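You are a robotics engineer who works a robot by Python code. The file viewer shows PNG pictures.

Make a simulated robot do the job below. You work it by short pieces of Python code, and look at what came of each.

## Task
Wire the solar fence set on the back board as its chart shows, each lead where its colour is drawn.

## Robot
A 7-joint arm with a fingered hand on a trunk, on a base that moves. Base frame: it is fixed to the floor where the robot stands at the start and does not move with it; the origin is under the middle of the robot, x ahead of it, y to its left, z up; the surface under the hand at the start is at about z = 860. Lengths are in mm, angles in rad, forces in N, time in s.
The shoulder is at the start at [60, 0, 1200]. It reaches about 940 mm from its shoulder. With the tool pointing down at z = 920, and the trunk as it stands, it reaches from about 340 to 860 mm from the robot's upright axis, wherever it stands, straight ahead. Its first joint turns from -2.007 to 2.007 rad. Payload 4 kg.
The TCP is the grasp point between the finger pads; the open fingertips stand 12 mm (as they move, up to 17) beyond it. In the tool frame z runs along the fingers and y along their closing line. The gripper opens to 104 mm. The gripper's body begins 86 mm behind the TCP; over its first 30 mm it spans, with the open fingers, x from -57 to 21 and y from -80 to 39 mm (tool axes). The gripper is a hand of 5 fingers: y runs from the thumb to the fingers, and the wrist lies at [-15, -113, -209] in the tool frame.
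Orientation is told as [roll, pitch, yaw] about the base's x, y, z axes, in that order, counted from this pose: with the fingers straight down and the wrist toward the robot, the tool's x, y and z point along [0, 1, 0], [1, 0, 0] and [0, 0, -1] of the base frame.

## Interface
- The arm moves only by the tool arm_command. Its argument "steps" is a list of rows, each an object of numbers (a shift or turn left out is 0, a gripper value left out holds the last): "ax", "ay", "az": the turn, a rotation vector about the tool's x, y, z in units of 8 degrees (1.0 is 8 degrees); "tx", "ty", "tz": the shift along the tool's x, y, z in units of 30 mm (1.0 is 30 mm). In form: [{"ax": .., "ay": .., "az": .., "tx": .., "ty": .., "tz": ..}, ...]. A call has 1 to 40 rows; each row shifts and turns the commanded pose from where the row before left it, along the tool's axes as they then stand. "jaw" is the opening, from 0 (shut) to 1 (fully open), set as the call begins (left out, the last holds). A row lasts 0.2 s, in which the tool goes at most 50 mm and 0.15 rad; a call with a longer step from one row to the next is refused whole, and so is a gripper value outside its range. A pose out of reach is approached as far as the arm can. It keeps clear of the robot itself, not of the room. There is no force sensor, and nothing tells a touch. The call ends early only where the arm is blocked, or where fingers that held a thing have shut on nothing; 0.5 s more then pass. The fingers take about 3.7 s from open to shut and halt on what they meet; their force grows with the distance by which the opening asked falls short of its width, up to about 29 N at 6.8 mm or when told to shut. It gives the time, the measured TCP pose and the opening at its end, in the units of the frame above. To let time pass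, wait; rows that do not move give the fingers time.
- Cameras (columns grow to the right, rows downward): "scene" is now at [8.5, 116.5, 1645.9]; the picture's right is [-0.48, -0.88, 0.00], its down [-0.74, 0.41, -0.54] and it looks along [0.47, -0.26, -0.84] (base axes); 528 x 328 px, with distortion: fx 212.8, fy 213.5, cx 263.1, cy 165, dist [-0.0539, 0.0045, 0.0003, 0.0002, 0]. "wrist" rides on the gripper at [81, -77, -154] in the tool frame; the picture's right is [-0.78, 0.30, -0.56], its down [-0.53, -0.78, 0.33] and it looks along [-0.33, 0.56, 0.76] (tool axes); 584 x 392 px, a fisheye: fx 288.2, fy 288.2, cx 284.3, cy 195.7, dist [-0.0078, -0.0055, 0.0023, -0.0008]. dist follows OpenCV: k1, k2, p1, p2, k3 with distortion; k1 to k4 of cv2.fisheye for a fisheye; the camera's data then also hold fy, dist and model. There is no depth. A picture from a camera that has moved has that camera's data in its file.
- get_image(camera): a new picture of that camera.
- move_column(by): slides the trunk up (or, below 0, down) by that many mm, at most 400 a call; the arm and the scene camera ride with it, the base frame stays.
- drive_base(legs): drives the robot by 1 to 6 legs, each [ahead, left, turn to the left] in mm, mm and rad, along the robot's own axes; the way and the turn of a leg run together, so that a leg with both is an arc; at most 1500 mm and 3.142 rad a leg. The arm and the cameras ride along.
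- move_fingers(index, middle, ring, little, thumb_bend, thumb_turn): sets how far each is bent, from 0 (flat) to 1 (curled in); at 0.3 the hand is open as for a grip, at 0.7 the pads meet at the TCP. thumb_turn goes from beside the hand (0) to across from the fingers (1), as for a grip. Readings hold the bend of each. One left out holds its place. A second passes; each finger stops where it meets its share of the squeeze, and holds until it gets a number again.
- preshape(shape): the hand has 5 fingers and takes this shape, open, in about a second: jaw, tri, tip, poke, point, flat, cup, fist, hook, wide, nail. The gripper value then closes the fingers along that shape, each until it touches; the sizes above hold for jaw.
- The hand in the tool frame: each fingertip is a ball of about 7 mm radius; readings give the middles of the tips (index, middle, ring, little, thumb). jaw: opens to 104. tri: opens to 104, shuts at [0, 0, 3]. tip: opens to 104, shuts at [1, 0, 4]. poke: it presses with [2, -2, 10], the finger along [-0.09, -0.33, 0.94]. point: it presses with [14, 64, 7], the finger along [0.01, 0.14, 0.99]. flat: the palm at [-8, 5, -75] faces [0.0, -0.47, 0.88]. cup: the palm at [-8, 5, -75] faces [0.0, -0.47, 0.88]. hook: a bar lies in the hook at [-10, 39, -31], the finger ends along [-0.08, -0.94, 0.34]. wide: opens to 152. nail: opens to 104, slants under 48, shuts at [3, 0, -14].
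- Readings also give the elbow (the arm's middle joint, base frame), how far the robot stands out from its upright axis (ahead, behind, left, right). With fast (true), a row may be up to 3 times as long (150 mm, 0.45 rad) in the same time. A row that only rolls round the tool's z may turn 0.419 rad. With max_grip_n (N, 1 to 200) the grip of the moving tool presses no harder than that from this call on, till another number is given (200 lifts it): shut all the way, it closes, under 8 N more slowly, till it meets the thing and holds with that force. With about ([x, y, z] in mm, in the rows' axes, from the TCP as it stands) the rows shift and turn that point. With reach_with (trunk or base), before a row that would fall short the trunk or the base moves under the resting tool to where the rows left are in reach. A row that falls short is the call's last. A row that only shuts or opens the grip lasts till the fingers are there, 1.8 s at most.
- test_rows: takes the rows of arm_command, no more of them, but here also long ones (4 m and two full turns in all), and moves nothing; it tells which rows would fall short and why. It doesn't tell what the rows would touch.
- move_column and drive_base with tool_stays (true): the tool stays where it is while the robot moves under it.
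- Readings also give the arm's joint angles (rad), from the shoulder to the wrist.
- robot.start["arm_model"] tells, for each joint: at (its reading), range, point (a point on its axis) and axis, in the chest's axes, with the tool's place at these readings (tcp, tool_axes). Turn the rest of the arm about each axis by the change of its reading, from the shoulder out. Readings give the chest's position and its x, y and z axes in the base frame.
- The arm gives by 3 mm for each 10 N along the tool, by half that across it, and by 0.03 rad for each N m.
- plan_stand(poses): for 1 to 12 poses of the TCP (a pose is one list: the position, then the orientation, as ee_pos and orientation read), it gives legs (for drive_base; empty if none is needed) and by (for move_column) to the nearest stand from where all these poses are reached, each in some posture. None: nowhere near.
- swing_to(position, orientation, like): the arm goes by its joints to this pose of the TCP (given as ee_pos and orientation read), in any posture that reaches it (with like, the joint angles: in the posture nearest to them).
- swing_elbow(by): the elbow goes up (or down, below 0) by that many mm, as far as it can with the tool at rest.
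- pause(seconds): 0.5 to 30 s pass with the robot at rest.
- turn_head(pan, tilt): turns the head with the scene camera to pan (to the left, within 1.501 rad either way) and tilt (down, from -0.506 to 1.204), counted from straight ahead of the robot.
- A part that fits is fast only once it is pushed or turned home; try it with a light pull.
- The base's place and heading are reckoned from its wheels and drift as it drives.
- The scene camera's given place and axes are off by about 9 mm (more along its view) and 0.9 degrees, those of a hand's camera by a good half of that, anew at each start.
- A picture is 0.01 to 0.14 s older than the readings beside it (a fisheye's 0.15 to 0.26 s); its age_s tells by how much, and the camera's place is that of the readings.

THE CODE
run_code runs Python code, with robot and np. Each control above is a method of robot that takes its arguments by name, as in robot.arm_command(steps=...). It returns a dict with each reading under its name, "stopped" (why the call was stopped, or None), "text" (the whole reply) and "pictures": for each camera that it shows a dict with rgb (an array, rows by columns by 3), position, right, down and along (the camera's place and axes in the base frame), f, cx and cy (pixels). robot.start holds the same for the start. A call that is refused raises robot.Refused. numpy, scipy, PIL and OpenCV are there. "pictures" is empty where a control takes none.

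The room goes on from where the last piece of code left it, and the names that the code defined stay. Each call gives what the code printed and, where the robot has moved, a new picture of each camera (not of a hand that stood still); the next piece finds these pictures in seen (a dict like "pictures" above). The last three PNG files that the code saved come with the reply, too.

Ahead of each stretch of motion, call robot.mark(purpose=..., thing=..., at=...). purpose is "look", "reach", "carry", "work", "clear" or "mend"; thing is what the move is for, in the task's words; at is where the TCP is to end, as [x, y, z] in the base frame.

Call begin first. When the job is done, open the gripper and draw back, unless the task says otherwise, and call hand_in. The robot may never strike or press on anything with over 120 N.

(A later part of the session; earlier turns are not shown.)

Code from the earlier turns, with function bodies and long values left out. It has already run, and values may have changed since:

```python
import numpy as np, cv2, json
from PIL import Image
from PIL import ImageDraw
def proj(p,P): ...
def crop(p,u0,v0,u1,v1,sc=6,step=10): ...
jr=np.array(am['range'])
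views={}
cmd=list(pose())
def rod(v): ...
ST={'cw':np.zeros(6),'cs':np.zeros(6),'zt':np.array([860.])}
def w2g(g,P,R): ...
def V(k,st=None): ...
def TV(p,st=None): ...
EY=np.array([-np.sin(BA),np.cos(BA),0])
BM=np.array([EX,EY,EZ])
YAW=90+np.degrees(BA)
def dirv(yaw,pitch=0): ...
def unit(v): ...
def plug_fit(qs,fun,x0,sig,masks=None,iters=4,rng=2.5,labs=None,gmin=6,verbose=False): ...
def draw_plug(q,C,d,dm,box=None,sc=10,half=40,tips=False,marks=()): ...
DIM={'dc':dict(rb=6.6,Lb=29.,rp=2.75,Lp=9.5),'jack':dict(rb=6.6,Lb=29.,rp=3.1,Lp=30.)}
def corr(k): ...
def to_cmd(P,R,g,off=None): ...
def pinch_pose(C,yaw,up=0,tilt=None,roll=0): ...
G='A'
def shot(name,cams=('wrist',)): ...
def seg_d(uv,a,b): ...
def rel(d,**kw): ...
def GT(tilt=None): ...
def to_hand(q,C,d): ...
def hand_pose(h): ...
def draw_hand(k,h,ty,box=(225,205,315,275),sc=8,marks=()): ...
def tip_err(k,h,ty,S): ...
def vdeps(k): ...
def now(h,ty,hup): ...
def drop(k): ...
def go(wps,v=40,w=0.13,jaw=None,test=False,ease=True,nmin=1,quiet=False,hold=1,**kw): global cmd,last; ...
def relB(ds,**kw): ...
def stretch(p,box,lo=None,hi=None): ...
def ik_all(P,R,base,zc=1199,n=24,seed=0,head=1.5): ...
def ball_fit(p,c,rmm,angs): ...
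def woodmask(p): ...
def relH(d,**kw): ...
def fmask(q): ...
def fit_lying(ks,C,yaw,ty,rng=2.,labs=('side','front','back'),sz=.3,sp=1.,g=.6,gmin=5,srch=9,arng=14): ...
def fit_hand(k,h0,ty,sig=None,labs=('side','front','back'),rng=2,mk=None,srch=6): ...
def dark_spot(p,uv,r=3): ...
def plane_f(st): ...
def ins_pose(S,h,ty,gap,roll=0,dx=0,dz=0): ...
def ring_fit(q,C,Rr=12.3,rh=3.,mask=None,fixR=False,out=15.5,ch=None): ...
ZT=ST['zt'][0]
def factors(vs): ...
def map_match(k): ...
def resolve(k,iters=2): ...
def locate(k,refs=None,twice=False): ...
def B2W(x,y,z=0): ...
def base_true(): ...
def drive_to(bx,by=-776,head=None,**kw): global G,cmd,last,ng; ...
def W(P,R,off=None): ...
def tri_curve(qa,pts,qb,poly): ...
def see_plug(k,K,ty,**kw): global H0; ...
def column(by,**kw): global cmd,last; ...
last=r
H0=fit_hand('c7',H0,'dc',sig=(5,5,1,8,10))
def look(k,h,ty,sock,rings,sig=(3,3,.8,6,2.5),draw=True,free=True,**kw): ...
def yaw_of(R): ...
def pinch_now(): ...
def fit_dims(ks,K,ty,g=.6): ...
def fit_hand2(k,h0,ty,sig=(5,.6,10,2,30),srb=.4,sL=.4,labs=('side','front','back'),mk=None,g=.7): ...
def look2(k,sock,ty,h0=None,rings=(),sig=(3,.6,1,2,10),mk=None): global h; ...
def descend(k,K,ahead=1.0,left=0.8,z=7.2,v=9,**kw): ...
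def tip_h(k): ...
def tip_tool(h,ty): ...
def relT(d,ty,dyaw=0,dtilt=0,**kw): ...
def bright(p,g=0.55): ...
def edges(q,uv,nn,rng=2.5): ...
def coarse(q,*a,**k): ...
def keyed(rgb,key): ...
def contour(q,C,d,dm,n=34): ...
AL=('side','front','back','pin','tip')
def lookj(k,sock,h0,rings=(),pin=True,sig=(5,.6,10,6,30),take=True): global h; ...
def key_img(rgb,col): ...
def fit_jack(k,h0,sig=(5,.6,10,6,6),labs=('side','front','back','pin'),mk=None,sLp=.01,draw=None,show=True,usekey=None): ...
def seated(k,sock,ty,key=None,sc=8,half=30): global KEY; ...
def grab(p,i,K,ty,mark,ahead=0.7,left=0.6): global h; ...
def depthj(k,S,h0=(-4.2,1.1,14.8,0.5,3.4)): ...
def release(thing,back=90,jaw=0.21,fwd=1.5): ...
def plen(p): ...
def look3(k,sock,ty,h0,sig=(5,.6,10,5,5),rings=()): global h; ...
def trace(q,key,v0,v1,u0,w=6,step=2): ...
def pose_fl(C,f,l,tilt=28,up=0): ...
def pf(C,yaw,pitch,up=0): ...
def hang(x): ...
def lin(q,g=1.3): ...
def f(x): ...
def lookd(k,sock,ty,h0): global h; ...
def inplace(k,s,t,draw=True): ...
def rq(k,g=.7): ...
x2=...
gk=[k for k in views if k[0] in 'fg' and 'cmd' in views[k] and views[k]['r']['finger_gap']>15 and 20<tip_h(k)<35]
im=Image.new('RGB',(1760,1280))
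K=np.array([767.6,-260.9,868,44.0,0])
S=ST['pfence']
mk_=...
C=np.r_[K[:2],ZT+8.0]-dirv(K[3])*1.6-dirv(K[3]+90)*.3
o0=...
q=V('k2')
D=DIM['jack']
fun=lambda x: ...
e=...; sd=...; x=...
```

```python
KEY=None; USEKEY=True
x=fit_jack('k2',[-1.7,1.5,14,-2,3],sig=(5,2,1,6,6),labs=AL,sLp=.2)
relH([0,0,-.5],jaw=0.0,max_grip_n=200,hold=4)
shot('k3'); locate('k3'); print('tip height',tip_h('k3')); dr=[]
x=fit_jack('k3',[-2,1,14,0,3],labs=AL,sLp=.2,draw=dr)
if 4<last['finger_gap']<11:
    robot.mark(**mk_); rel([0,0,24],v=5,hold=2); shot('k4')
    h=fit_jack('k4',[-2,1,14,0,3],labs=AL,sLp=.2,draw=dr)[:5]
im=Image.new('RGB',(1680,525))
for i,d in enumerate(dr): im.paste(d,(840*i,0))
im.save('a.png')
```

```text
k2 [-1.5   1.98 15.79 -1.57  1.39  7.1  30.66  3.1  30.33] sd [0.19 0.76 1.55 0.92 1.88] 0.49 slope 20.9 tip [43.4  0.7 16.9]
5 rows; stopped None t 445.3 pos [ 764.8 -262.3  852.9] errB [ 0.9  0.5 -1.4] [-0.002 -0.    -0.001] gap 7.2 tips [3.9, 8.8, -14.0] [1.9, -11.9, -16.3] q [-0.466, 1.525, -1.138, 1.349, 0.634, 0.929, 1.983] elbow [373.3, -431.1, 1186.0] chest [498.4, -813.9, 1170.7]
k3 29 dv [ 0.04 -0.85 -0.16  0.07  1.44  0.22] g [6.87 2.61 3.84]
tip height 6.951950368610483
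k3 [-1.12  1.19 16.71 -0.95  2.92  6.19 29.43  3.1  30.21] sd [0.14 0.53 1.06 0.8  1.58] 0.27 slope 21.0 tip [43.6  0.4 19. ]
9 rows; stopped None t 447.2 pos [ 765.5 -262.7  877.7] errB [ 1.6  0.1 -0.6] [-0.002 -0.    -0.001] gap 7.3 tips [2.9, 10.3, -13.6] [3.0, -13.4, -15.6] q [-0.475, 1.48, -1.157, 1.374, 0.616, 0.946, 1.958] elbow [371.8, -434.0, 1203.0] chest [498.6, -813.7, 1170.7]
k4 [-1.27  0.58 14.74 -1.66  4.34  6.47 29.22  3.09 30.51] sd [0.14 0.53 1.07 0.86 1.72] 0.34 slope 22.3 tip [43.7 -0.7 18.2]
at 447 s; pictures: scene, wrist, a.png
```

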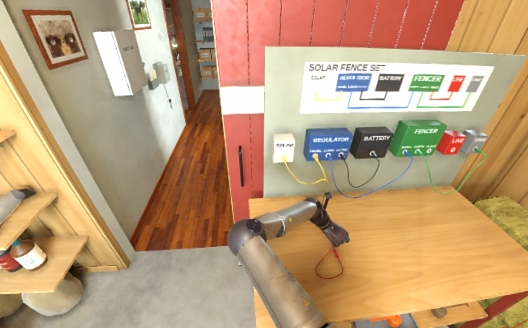

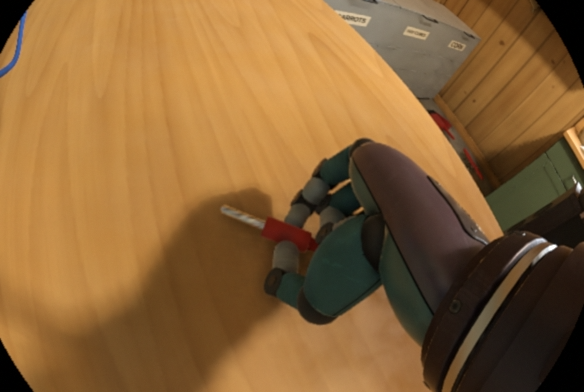

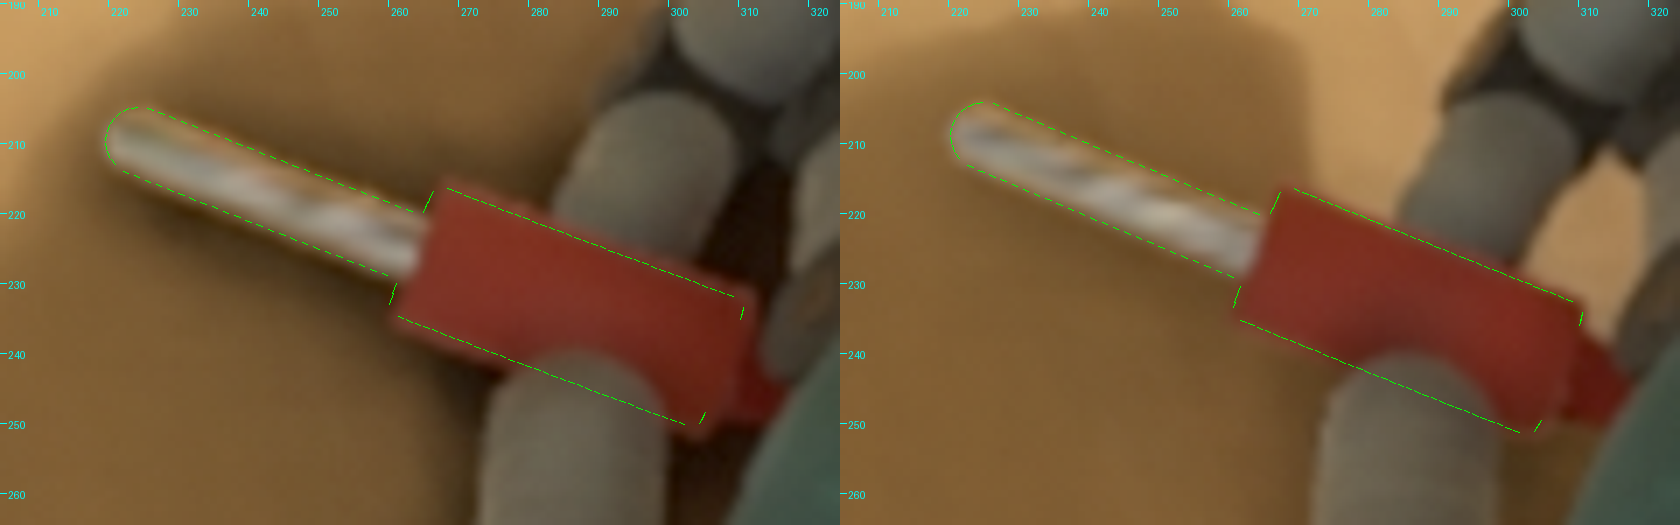

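```python
print(jr.round(2))
for bx in (1180,1260):
  for zc in (1171,1273):
    b=B2W(bx,-772); print('base',bx,zc)
    for nm,(P_,R_) in [('fence',ins_pose(ST['pfence'],h,'jack',-30)),('line',ins_pose(ST['pline'],h,'jack',-30)),('pick180',pf(B2W(1150,-90,885),180,-25)),('pick230',pf(B2W(1200,-170,885),230,-25)),('pick260',pf(B2W(1270,-190,885),260,-25))]:
        so=sorted(ik_all(P_,R_,b,zc,n=10),key=lambda s:-s[1]); print('  ',nm,[(list(s[0]),s[1]) for s in so[:2]].__repr__().replace('np.float64',''))
```

```text
[[-1.95  1.95]
 [-0.31  2.71]
 [-2.57  2.57]
 [ 0.03  2.65]
 [-2.86  2.86]
 [-2.01  2.01]
 [-3.    3.  ]]
base 1180 1171
   fence [([(-0.42), (1.17), (-1.25), (0.83), (0.54), (1.04), (1.47)], 0.79), ([(0.04), (0.92), (0.12), (0.83), (-0.85), (1.11), (2.0)], 0.79)]
   line [([(-0.15), (1.17), (-1.18), (0.73), (0.61), (0.96), (1.3)], 0.7), ([(-0.18), (1.32), (-1.59), (0.73), (-2.07), (-1.08), (-1.97)], 0.7)]
   pick180 [([(-0.04), (1.02), (-0.07), (1.47), (-1.66), (-0.13), (1.67)], 1.19), ([(0.23), (1.05), (0.33), (1.47), (-1.43), (0.11), (1.18)], 1.19)]
   pick230 [([(0.6), (1.11), (0.54), (1.45), (0.32), (0.54), (-1.57)], 1.2), ([(0.45), (1.05), (0.29), (1.45), (0.69), (0.61), (-1.81)], 1.19)]
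   pick260 [([(0.79), (1.33), (0.84), (1.17), (-0.24), (1.07), (-1.71)], 0.94), ([(0.57), (1.18), (0.37), (1.17), (0.3), (1.08), (-2.01)], 0.93)]
base 1180 1273
   fence [([(-0.46), (1.34), (-1.3), (0.94), (0.7), (0.89), (1.48)], 0.9), ([(0.16), (1.05), (0.39), (0.94), (1.95), (-1.06), (-0.9)], 0.9)]
   line [([(-0.2), (1.32), (-1.21), (0.85), (0.73), (0.8), (1.29)], 0.82), ([(-0.23), (1.49), (-1.59), (0.85), (-1.95), (-0.94), (-1.98)], 0.82)]
   pick180 [([(-0.29), (1.33), (-0.46), (1.35), (-1.05), (-0.39), (1.41)], 1.31), ([(0.12), (1.27), (0.16), (1.35), (-0.01), (-0.1), (-0.17)], 1.31)]
   pick230 [([(0.56), (1.34), (0.48), (1.33), (0.4), (0.46), (-1.74)], 1.26), ([(0.71), (1.44), (0.74), (1.33), (-0.21), (0.44), (-1.33)], 1.24)]
   pick260 [([(0.66), (1.47), (0.59), (1.04), (-0.02), (0.98), (-1.93)], 1.0), ([(0.81), (1.61), (0.95), (1.04), (-0.5), (1.04), (-1.7)], 0.97)]
base 1260 1171
   fence [([(-0.52), (1.19), (-1.27), (0.78), (0.51), (1.13), (1.6)], 0.75), ([(-0.11), (0.94), (0.08), (0.78), (-0.83), (1.2), (2.07)], 0.75)]
   line [([(-0.32), (1.16), (-1.21), (0.81), (0.55), (0.99), (1.4)], 0.78), ([(-0.34), (1.35), (-1.67), (0.81), (-2.07), (-1.13), (-1.89)], 0.78)]
   pick180 [([(-0.34), (1.05), (-0.29), (1.44), (1.52), (0.17), (-1.24)], 1.21), ([(-0.09), (1.03), (0.08), (1.44), (-1.14), (0.06), (1.17)], 1.21)]
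   pick230 [([(0.48), (1.09), (0.56), (1.51), (0.31), (0.41), (-1.45)], 1.14), ([(0.63), (1.21), (0.81), (1.51), (-0.3), (0.41), (-1.0)], 1.14)]
   pick260 [([(0.56), (1.18), (0.57), (1.28), (0.13), (0.92), (-1.82)], 1.09), ([(0.75), (1.36), (0.96), (1.28), (-0.4), (0.95), (-1.51)], 1.06)]
base 1260 1273
   fence [([(-0.58), (1.39), (-1.37), (0.9), (0.72), (1.0), (1.59)], 0.86), ([(-0.45), (1.15), (-0.76), (0.9), (-0.03), (0.91), (1.9)], 0.86)]
   line [([(-0.37), (1.33), (-1.25), (0.93), (0.7), (0.84), (1.4)], 0.89), ([(-0.39), (1.52), (-1.65), (0.93), (-1.96), (-1.0), (-1.89)], 0.89)]
   pick180 [([(-0.36), (1.31), (-0.33), (1.32), (-0.98), (-0.22), (1.35)], 1.29), ([(-0.11), (1.27), (0.06), (1.32), (0.33), (-0.1), (-0.29)], 1.29)]
   pick230 [([(0.47), (1.35), (0.56), (1.39), (0.3), (0.32), (-1.58)], 1.26), ([(0.61), (1.46), (0.79), (1.39), (-0.45), (0.33), (-1.01)], 1.24)]
   pick260 [([(0.68), (1.53), (0.84), (1.16), (-0.35), (0.86), (-1.65)], 1.12), ([(0.58), (1.44), (0.62), (1.16), (-0.03), (0.84), (-1.83)], 1.12)]
at 447 s; pictures: none, as the robot has not moved
```

```python
wp=[W(*pinch_pose(B2W(760,-205,1000),62,tilt=24)),W(*pinch_pose(B2W(680,-190,1110),80)),W(*pinch_pose(B2W(600,-170,1140),YAW))]
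go(wp,test=True)
go(wp,v=32,hold=2)
shot('k5',cams=('wrist','scene')); dr=[]
h=fit_jack('k5',[-1.4,1,14.5,-1,4],labs=AL,sLp=.2,draw=dr)[:5]
im=Image.new('RGB',(1740,900)); im.paste(dr[0],(0,0)); im.paste(crop(V('k5s'),250,150,400,300,sc=6),(840,0)); im.save('a.png')
```

```text
12 every row is in reach

15 rows; stopped None t 450.5 pos [ 582.9 -210.8 1124.8] errB [ 0.9  0.2 -1.9] [-0.001 -0.001 -0.001] gap 7.3 tips [2.9, 10.3, -13.6] [3.0, -13.4, -15.6] q [-1.061, 0.958, -1.422, 1.698, 0.449, 0.721, 1.485] elbow [264.4, -595.8, 1372.6] chest [497.6, -814.7, 1168.9]
k5 [-1.52  0.28 14.24 -0.22  5.55  6.33 29.16  3.08 30.71] sd [0.17 0.63 1.26 1.15 2.31] 0.38 slope 21.5 tip [43.6  0.1 18.6]
at 451 s; pictures: scene, wrist, a.png
```

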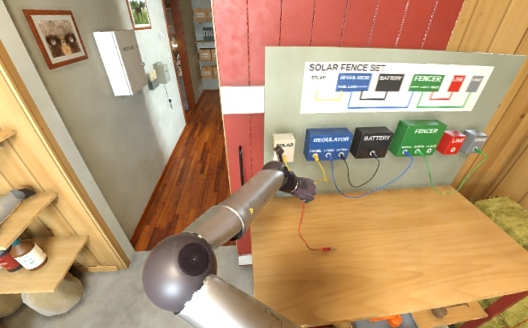

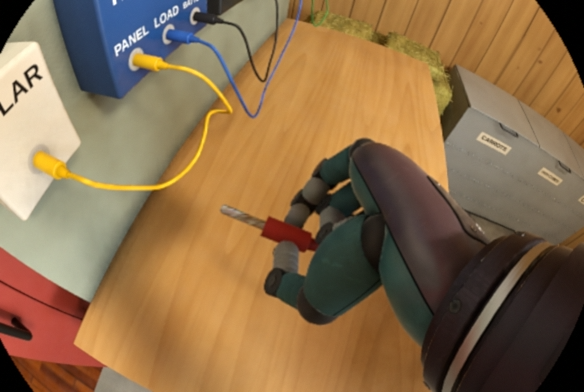

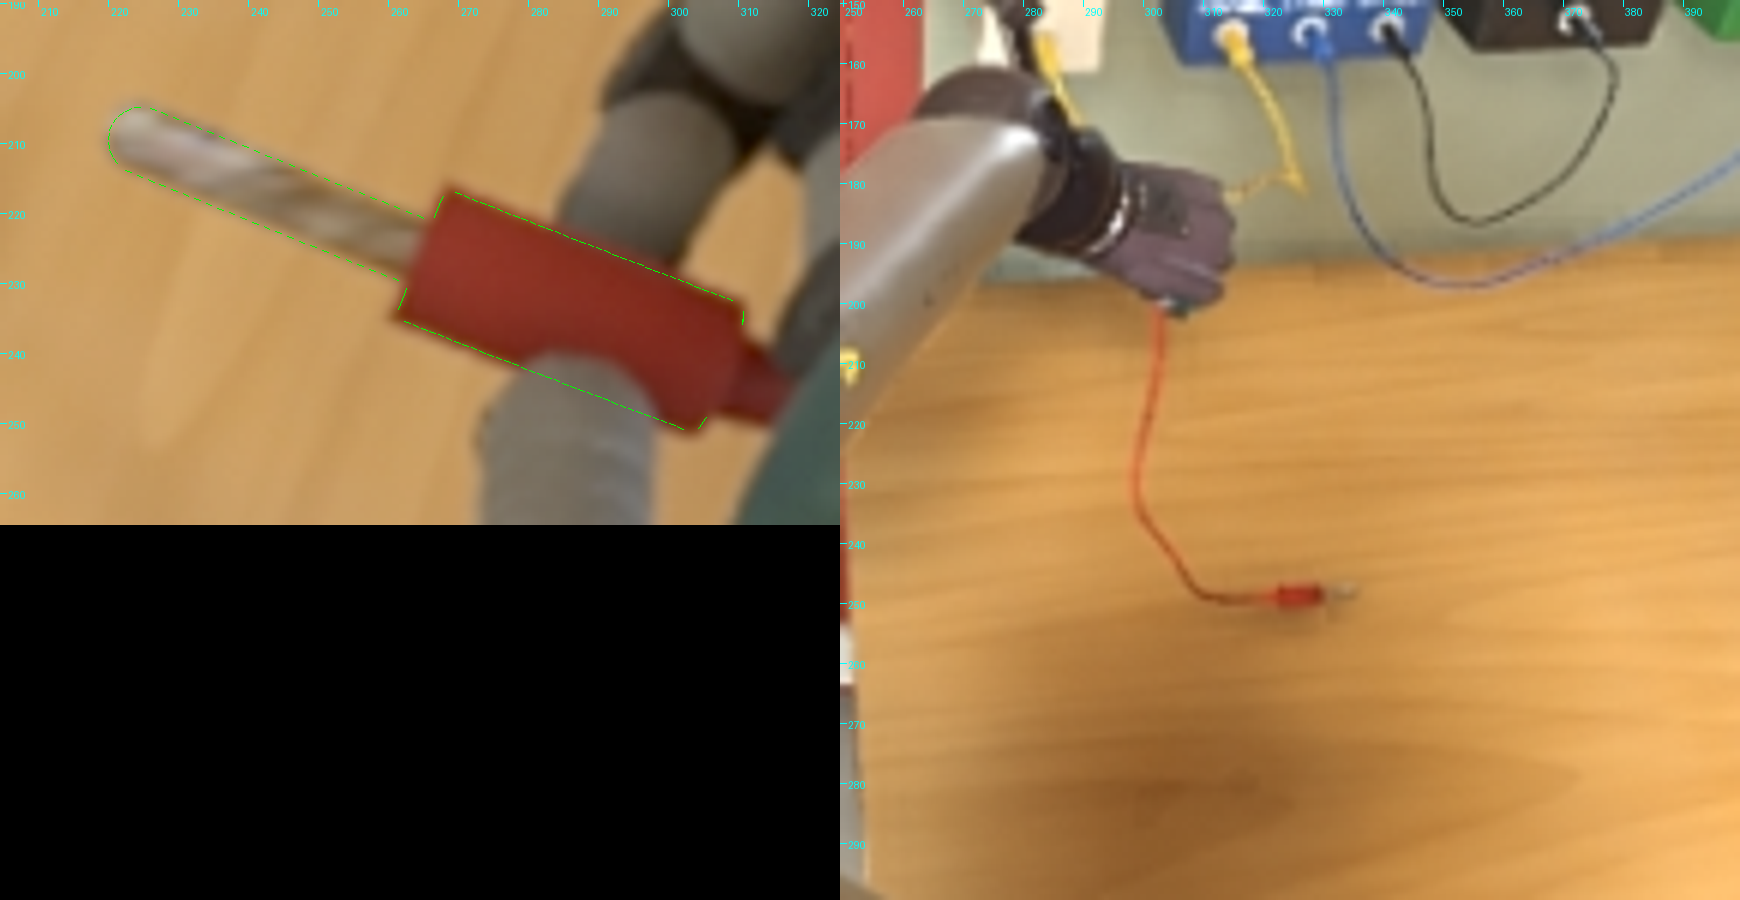

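```python
drive_to(1240)
go([tuple(cmd)],hold=1,quiet=True) if False else None
shot('k6',cams=('wrist','scene')); locate('k6',twice=True); dr=[]
h=fit_jack('k6',[-1.4,1,14.5,-1,4],labs=AL,sLp=.2,draw=dr)[:5]
print(BM@base_true()[0], BM@pinch_now()[0],pinch_now()[1:])
im=Image.new('RGB',(1740,900)); im.paste(dr[0],(0,0)); im.paste(crop(V('k6s'),220,130,370,280,sc=6),(840,0)); im.save('a.png')
```

```text
leg [   5.043 -679.829    0.013] None [1185.0, -859.5, 1.515] [1250.8, -253.3, 1125.5]
k6 19 dv [-0.02  0.02 -0.64  1.27 -0.15 -0.01] g [-10.01   7.75   5.43]
k6 [-1.63  0.61 13.59 -3.56  2.5   6.47 29.3   3.09 30.34] sd [0.13 0.56 1.14 0.8  1.62] 0.35 slope 23.2 tip [43.2 -2.2 15.5]
[1233.552 -764.483    0.   ] [1252.158 -159.994 1138.808] (np.float64(87.06882523526285), np.float64(27.84561264146765))
at 454 s; pictures: scene, wrist, a.png
```

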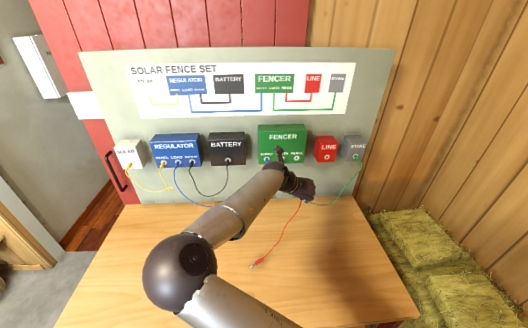

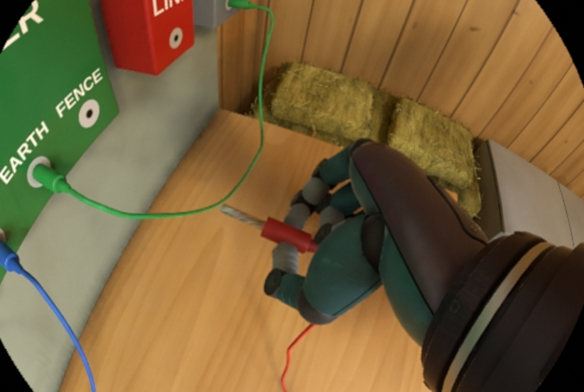

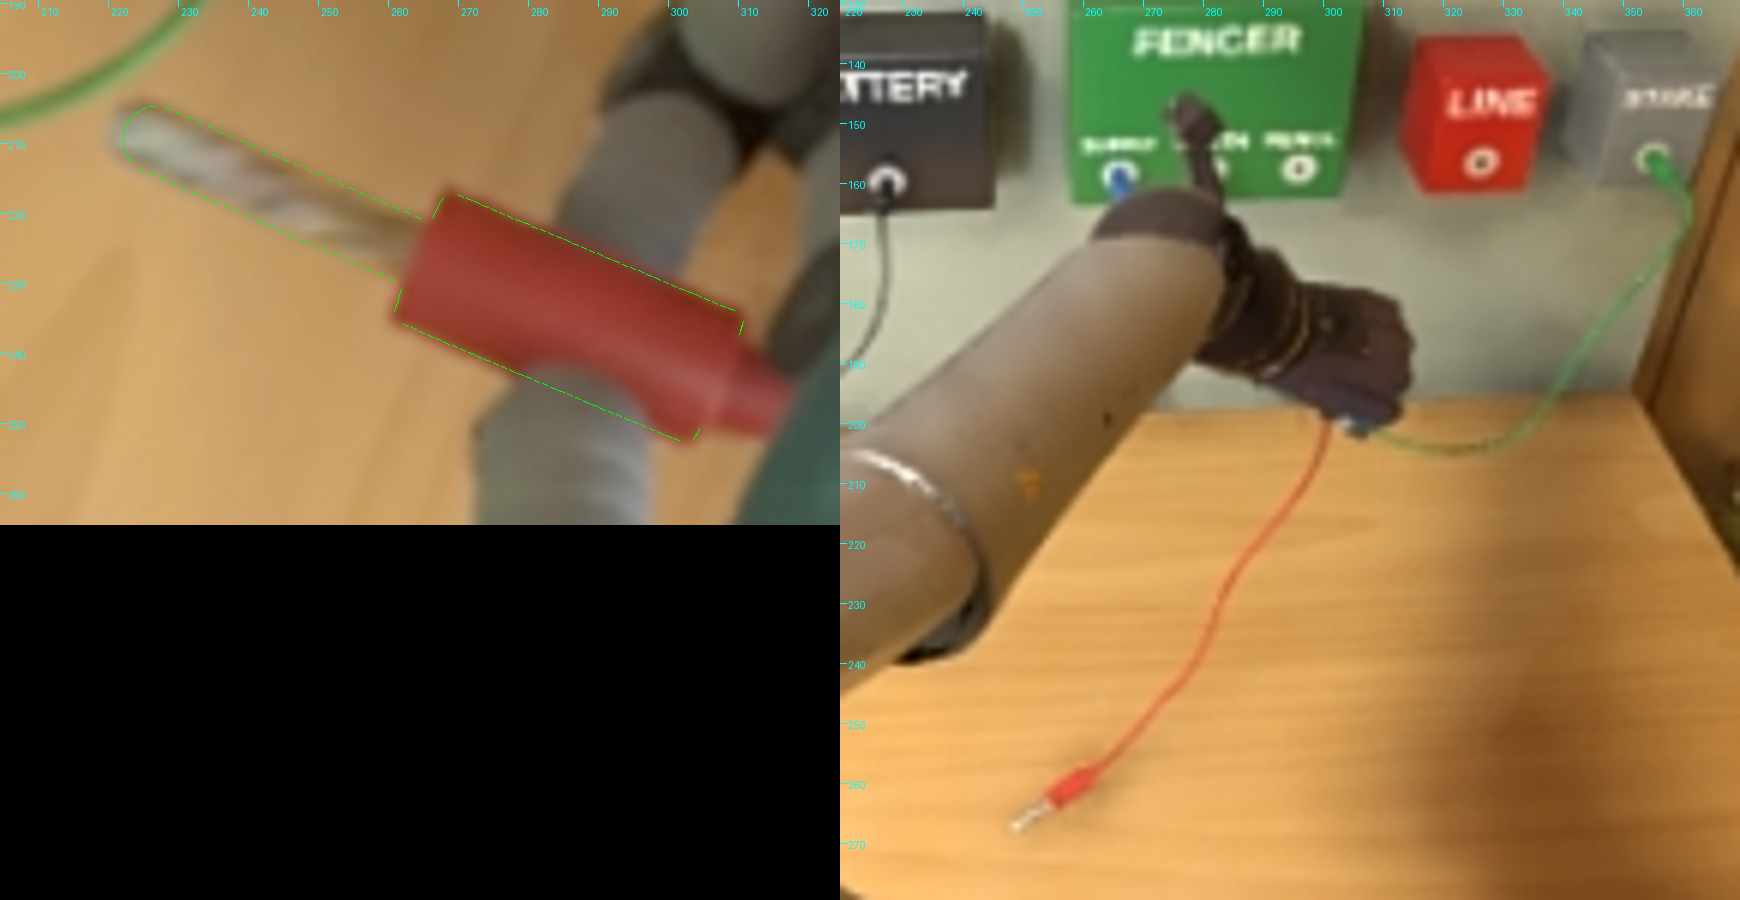

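```python
e=lookj('k6','fence',[-1.5,.9,14.3,-2,4],rings=['fence','line'],sig=(5,.6,10,6,2),take=False)
locate('k6')
S=ST['pfence']; hI=np.array([-1.5,.7,14.3,-1.5,4.2]); off=(np.array([0.8,0,-1.0]),np.eye(3))
wp=[W(*ins_pose(S,hI,'jack',70),off=off),W(*ins_pose(S,hI,'jack',24),off=off)]
go(wp+[W(*ins_pose(S,hI,'jack',-38))],test=True)
go(wp,v=20,hold=3)
e=lookj('k7','fence',hI,rings=['fence'],sig=(5,.6,10,6,4))
shot('k7',cams=('scene',))
```

```text
k6 [-1.56  0.94 14.28 -2.76  4.12  6.44 29.25  3.1  30.3 ] sd [0.14 0.51 1.05 0.98 1.84] 0.12 slope 23.2 tip [43.2 -1.2 17.5]
k6 [-1.54  0.62 13.63 -2.82  3.84  6.46 29.32  3.09 30.36] sd [0.12 0.49 0.99 0.67 1.35] 0.37 slope 23.1 tip [43.3 -1.6 16.6]
fence k6 [ 90.81 110.56] R 12.3 rms 7.6 B [1281.354   30.407 1159.852]
line k6 [176.66  36.41] R 12.3 rms 5.3 B [1416.463   30.271 1160.062]
19 dv [-0.02  0.02 -0.62  0.43 -0.49 -0.01] g [-10.22   8.02   5.41]
k6 tip-socket (right,in,up) [ -28.2  -141.34  -18.63] axis right/up deg [1.5 3.7]
centre-socket [ -29.35 -186.13  -21.55] off [ 0.62  0.77 -0.68] chest tilt [0.0, 0.0017, 1.0]
k6 19 dv [-0.02  0.02 -0.62  0.45 -0.49 -0.01] g [-10.23   8.01   5.41]
8 every row is in reach

11 rows; stopped None t 457.6 pos [1289.7 -139.  1145.6] errB [ 0.6 -0.4  0.5] [ 0.004 -0.001 -0.001] gap 7.7 tips [4.2, 8.6, -14.3] [3.5, -12.5, -15.0] q [-0.67, 1.052, -1.283, 1.185, 0.464, 0.929, 1.482] elbow [1007.8, -550.9, 1342.7] chest [1179.5, -857.2, 1169.9]
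k7 [-1.72  0.77 14.45 -2.53  3.77  6.42 29.28  3.1  30.3 ] sd [0.2  0.52 1.06 1.53 3.03] 0.1 slope 22.8 tip [43.  -1.2 17.4]
k7 [-1.62  0.58 14.09 -2.31  5.04  6.44 29.34  3.08 30.9 ] sd [0.17 0.5  1.02 1.21 2.44] 0.39 slope 23.2 tip [43.7 -1.2 18.1]
fence k7 [190.23 199.19] R 12.3 rms 6.1 B [1280.448   30.252 1159.492]
9 dv [ 0.95  0.81 -0.3   0.14  0.77  0.65] g [-8.78  8.93  5.9 ]
k7 tip-socket (right,in,up) [  2.48 -22.74   2.  ] axis right/up deg [0.8 3. ]
centre-socket [  1.87 -67.57  -0.38] off [1.52 0.49 0.39] chest tilt [-0.0011, 0.002, 1.0]
at 458 s; pictures: scene, wrist, a.png
```

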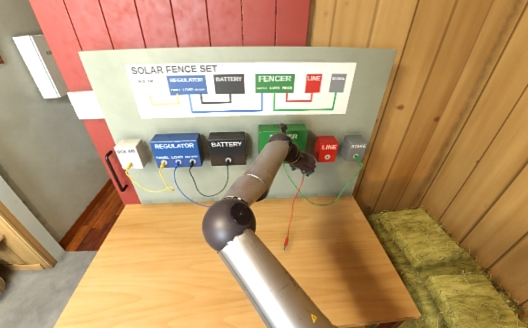

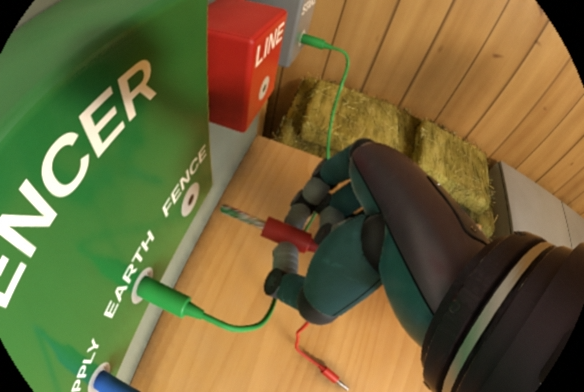

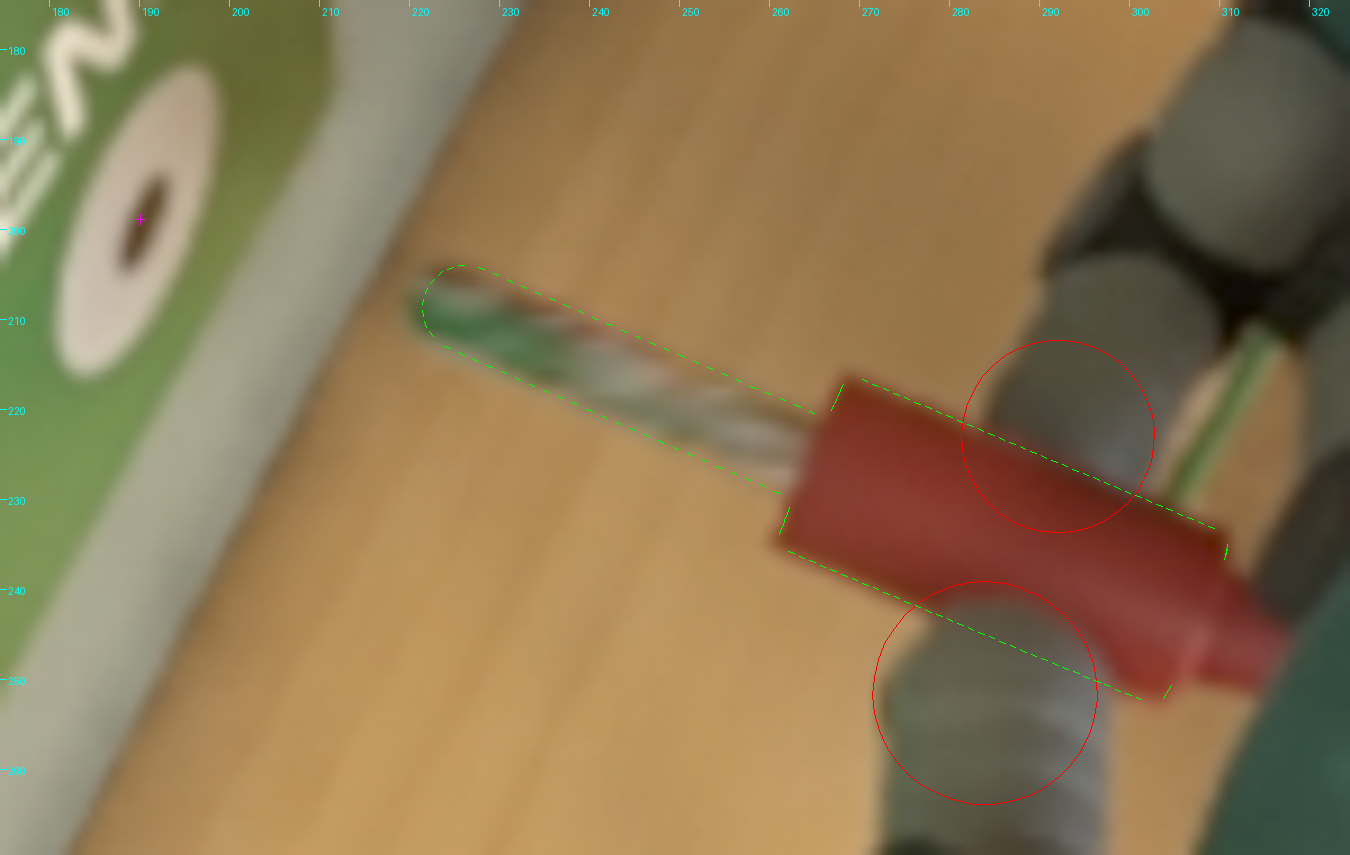

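```python
def strip(k,hh,sc=10,half=14,g=.7):
    t=bright(TV(views[k]),g); c,d=hand_pose(np.array(hh,float)); a=proj(t,c-d*14); b=proj(t,c+d*44); ax=unit(b-a); n=np.array([-ax[1],ax[0]])
    o=a+ax*((np.array([286,235.])-a)@ax)
    s=np.arange(80,-32,-1/sc); w=np.arange(half,-half,-1/sc); uv=o+s[None,:,None]*ax+w[:,None,None]*n
    return cv2.remap(t['rgb'],uv[...,0].astype(np.float32),uv[...,1].astype(np.float32),cv2.INTER_CUBIC),s,w,o,ax,t
HS={'k2':[-1.5,1.98,15.79,-1.57,1.39],'k3':[-1.12,1.19,16.71,-.95,2.92],'k4':[-1.27,.58,14.74,-1.66,4.34],'k5':[-1.52,.28,14.24,-.22,5.55],'k6':[-1.54,.62,13.63,-2.82,3.84],'k7':[-1.62,.58,14.09,-2.31,5.04]}
im=Image.new('RGB',(1120,280*6))
for i,(k,hh) in enumerate(HS.items()):
    a=Image.fromarray(strip(k,hh)[0]); d=ImageDraw.Draw(a)
    for s_ in (70,24,-24): d.line([(80-s_)*10,0,(80-s_)*10,280],fill=(0,255,255))
    im.paste(a,(0,280*i))
im.save('a.png')
```

```text
at 458 s; pictures: a.png
```

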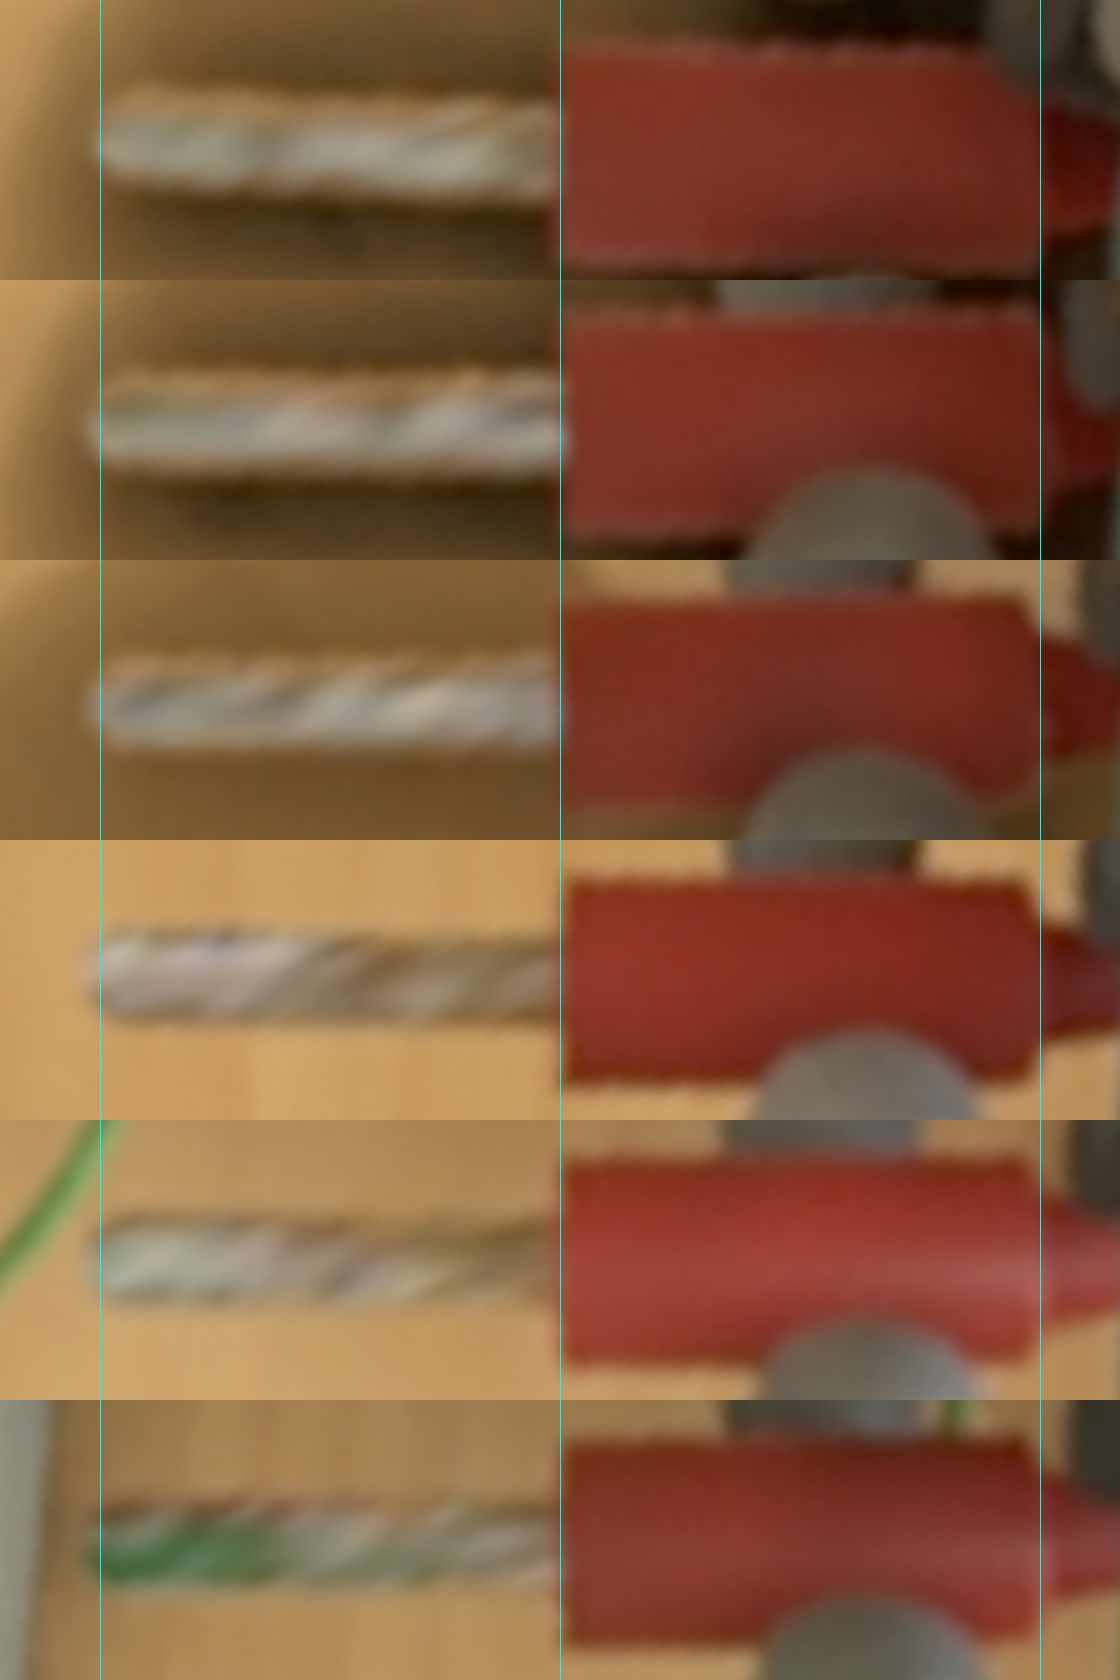

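```python
USEKEY=False; KEY=None
for k in ['k5','k6','k7']:
    fit_jack(k,[-1.2,.9,15,-1.5,6],sig=(5,.6,10,6,30),labs=AL,sLp=.01)
    fit_jack(k,[-1.2,.9,15,-1.5,6],sig=(5,.6,10,6,30),labs=('side','front','back'))
h=fit_jack('k7',[-1.2,.9,15,-1.5,6.5],sig=(5,.6,1,6,.05),labs=AL,sLp=.2)[:5]; tip_err('k7',h,'jack',S)
# the green insertions, for the bias of this reading
for k in views:
    if k[0] in 'fg' and 'cmd' in views[k] and views[k]['r']['finger_gap']<11:
        q=V(k); sk='pstake' if k[0]=='f' else 'pearth'; c=BM@(q['P']+q['R']@hand_pose(np.array([-2,1,14.8,0,0]))[0]-ST[sk])
        if np.linalg.norm(c)<80: print(k,'nominal centre-socket',c.round(1),'tilt',np.degrees(np.arcsin(q['R'][2,0])).round(1))
```

```text
k5 [-1.46  0.81 15.3  -0.2   5.64  6.63 29.37  3.06 30.3 ] sd [0.13 0.46 0.93 0.7  1.4 ] 0.39 slope 21.6 tip [43.2  0.7 19.7]
k5 [-1.56  1.02 15.67 -0.95  4.76  6.62 29.29  3.1  30.3 ] sd [0.26 0.54 1.11 2.05 4.06] 0.09 slope 21.8 tip [43.2  0.3 19.4]
k6 [-1.61  0.83 14.   -3.66  2.27  6.74 29.5   3.1  30.3 ] sd [0.12 0.53 1.07 0.73 1.47] 0.37 slope 23.2 tip [43.2 -2.  15.8]
k6 [-1.5   1.21 14.79 -2.58  4.27  6.7  29.43  3.1  30.3 ] sd [0.29 0.62 1.28 2.27 4.54] 0.12 slope 23.1 tip [43.2 -0.8 18.1]
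k7 [-1.46  0.97 14.96 -1.74  6.06  6.7  29.44  3.07 30.3 ] sd [0.13 0.49 0.99 0.77 1.54] 0.4 slope 23.1 tip [43.2 -0.4 19.7]
k7 [-1.63  1.11 15.21 -2.29  3.69  6.69 29.35  3.1  30.3 ] sd [0.29 0.56 1.16 2.23 4.52] 0.13 slope 22.6 tip [43.1 -0.7 18.1]
k7 [-1.44  0.85 14.72 -1.53  6.5   6.7  29.52  3.06 30.47] sd [0.1  0.34 0.69 0.16 0.05] 0.43 slope 23.1 tip [43.3 -0.3 19.8]
k7 tip-socket (right,in,up) [  1.6  -22.62   3.76] axis right/up deg [0.  4.5]
f8 nominal centre-socket [  2.  -65.6  -1.8] tilt 24.9
f9 nominal centre-socket [  4.  -47.3  -1. ] tilt 24.1
f10 nominal centre-socket [  2.4 -37.2  -0.3] tilt 24.2
f11 nominal centre-socket [  1.6 -25.1   1.1] tilt 24.2
f12 nominal centre-socket [  1.7 -12.8   1.1] tilt 24.2
f13 nominal centre-socket [  1.2 -12.5   1. ] tilt 24.2
f14 nominal centre-socket [  1.9 -13.6   1.3] tilt 24.3
g4 nominal centre-socket [  2.2 -66.3  -3.4] tilt 25.4
g5 nominal centre-socket [  0.2 -48.    0.3] tilt 24.8
g6 nominal centre-socket [ -2.7 -46.7   0. ] tilt 24.8
g7 nominal centre-socket [ -0.4 -38.3   0.1] tilt 24.7
g8 nominal centre-socket [  0.6 -23.4   0.9] tilt 24.8
g9 nominal centre-socket [  0.5 -11.3   1.2] tilt 24.9
g10 nominal centre-socket [  0.5 -12.9   0.9] tilt 24.8
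at 458 s; pictures: none, as the robot has not moved
```

```python
h=np.array([-1.46,.97,14.9,-1.8,5.8])
relT([-1.9,19.6,-3.1],'jack',dtilt=-1.7,v=8,hold=3)
e=lookj('k8','fence',h,rings=['fence'],sig=(5,.6,10,6,3))
```

```text
8 rows; stopped None t 459.2 pos [1289.2 -120.3 1143.2] errB [ 0.5 -0.9 -0.1] [ 0.001 -0.    -0.   ] gap 7.7 tips [4.2, 8.6, -14.3] [3.5, -12.5, -15.0] q [-0.595, 1.091, -1.258, 1.049, 0.463, 1.009, 1.496] elbow [1025.1, -532.3, 1332.2] chest [1179.5, -857.0, 1169.9]
k8 [-1.53  1.2  15.34 -1.67  5.09  6.66 29.36  3.1  30.3 ] sd [0.18 0.57 1.16 1.28 2.51] 0.09 slope 22.6 tip [43.2 -0.1 19.3]
k8 [-1.47  0.92 14.82 -1.62  5.53  6.68 29.43  3.09 30.56] sd [0.14 0.47 0.96 0.83 1.67] 0.35 slope 22.8 tip [43.5 -0.3 19.2]
fence k8 [216.62 206.63] R 12.3 rms 5.5 B [1281.035   30.142 1159.805]
8 dv [ 1.11  0.87 -0.3   0.05 -0.54 -0.47] g [-8.36  9.46  5.55]
k8 tip-socket (right,in,up) [ 1.22 -2.75 -0.57] axis right/up deg [0.2 1.7]
centre-socket [  1.1  -47.63  -1.89] off [ 2.38  0.14 -0.08] chest tilt [-0.0011, 0.0021, 1.0]
at 459 s; pictures: scene, wrist, a.png
```

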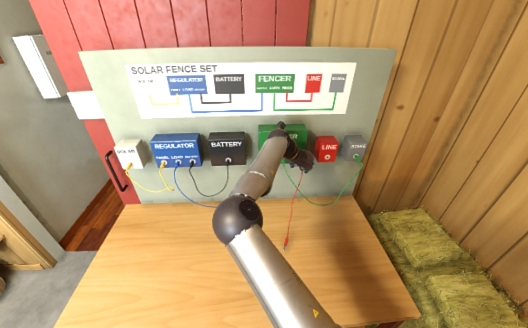

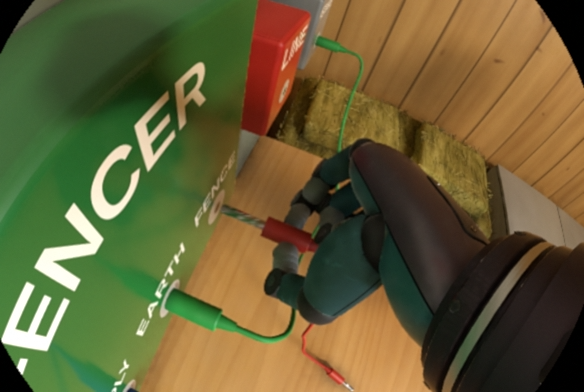

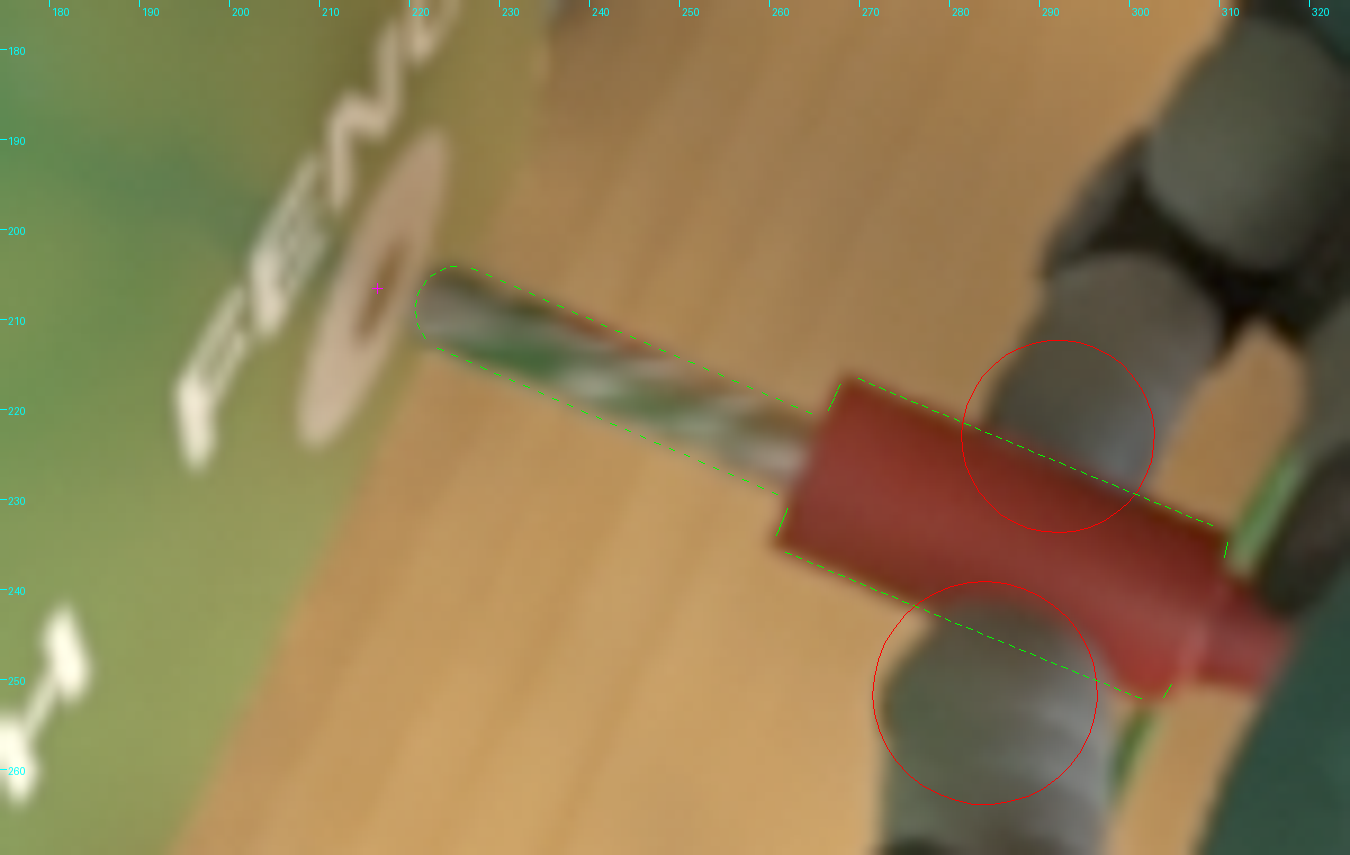

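```python
robot.mark(purpose='work',thing='push the red plug into the fencer FENCE socket',at=[float(v) for v in cmd[0]+EY*33])
relB([[-1.2,1.5,0.3],[-1.4,10,0.8]],v=2,hold=2)
e=lookj('k9','fence',h,rings=['fence'],pin=False,sig=(5,.6,10,6,4))
```

```text
9 rows; stopped None t 461.1 pos [1288.8 -108.6 1144.1] errB [0.6 0.7 0. ] [ 0.001 -0.    -0.002] gap 7.7 tips [4.2, 8.6, -14.3] [3.5, -12.5, -15.0] q [-0.565, 1.107, -1.251, 0.991, 0.464, 1.035, 1.51] elbow [1032.2, -526.1, 1329.4] chest [1179.6, -857.0, 1169.9]
k9 [-1.42  1.29 15.42 -1.71  4.19  6.64 29.5   3.1  30.3 ] sd [0.21 0.66 1.36 1.56 3.1 ] 0.11 slope 22.3 tip [43.3 -0.1 18.7]
fence k9 [230.96 211.7 ] R 12.3 rms 2.4 B [1280.364   30.462 1159.556]
7 dv [ 1.29 -0.5  -0.53  0.14  0.15  0.55] g [-7.83  9.3   5.63]
k9 tip-socket (right,in,up) [-0.1   7.13 -0.3 ] axis right/up deg [0.3 0.4]
centre-socket [ -0.32 -37.77  -0.61] off [ 2.24  0.06 -0.18] chest tilt [-0.001, 0.0022, 1.0]
at 461 s; pictures: scene, wrist, a.png
```

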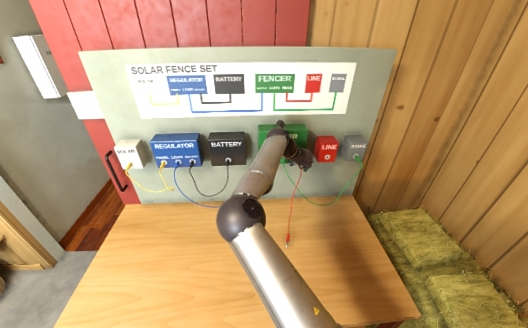

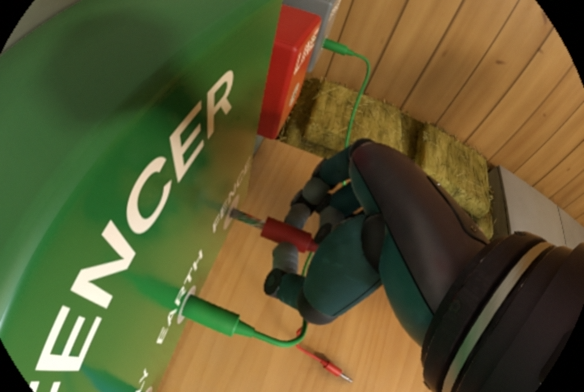

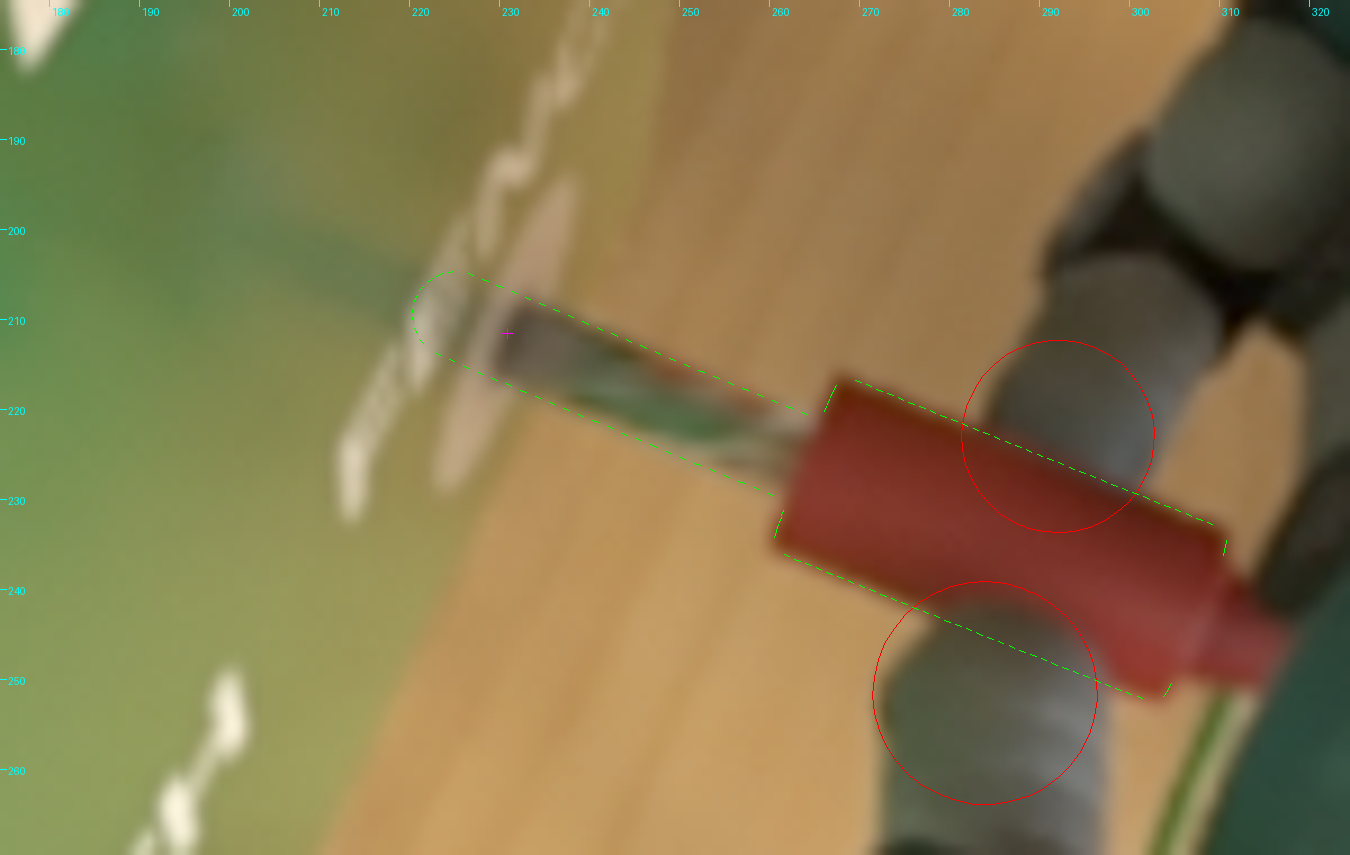

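```python
print(BM@V('k9')['position'],BM@V('g7')['position'],BM@V('g9')['position'])
for k in ['g7','g8','g9','g10']: print(k,(BM@(views[k]['cmd'][0]-views['g7']['cmd'][0])).round(1),views[k]['r']['chest axes'][2])
relB([[0,9,0.5],[-0.8,18,1.0]],v=3,hold=2)
e=depthj('k10',S,h0=(-2.5,1.2,15.2,-1.2,4.2))
```

```text
[1199.888   -0.629 1323.55 ] [1134.404   -1.083 1324.798] [1135.398   25.951 1325.948]
g7 [0. 0. 0.] [-0.0015, 0.0022, 1.0]
g8 [ 1.  19.   0.3] [-0.0016, 0.0006, 1.0]
g9 [ 0.3 32.5 -0.2] [-0.0016, -0.0004, 1.0]
g10 [ 1.1 23.   0.4] [-0.0016, 0.0026, 1.0]
10 rows; stopped None t 463.3 pos [1290.2  -96.1 1144. ] errB [ 1.8 -4.7 -1.1] [-0.001  0.001 -0.004] gap 7.2 tips [4.0, 9.6, -13.8] [3.1, -12.1, -15.5] q [-0.511, 1.134, -1.237, 0.892, 0.466, 1.079, 1.534] elbow [1044.2, -513.0, 1321.6] chest [1179.2, -857.9, 1169.6]
k10 4 dv [ 0.41 -0.2  -0.31  0.28 -0.7   0.26] g [-7.69  9.24  5.67]
k10 [-3.05  1.17 18.1  -2.31  4.2   6.49 29.2   3.1  30.3 ] sd [0.34 0.59 1.6  3.12 0.05] 0.24 slope 22.8 tip [41.7 -0.6 21.4]
k10 tip-socket (right,in,up) [-0.13 19.42  1.97] axis right/up deg [1.  0.3]
off [ 2.16 -4.2  -1.63] chest [-0.0009, 0.0007, 1.0]
at 463 s; pictures: scene, wrist, a.png
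```

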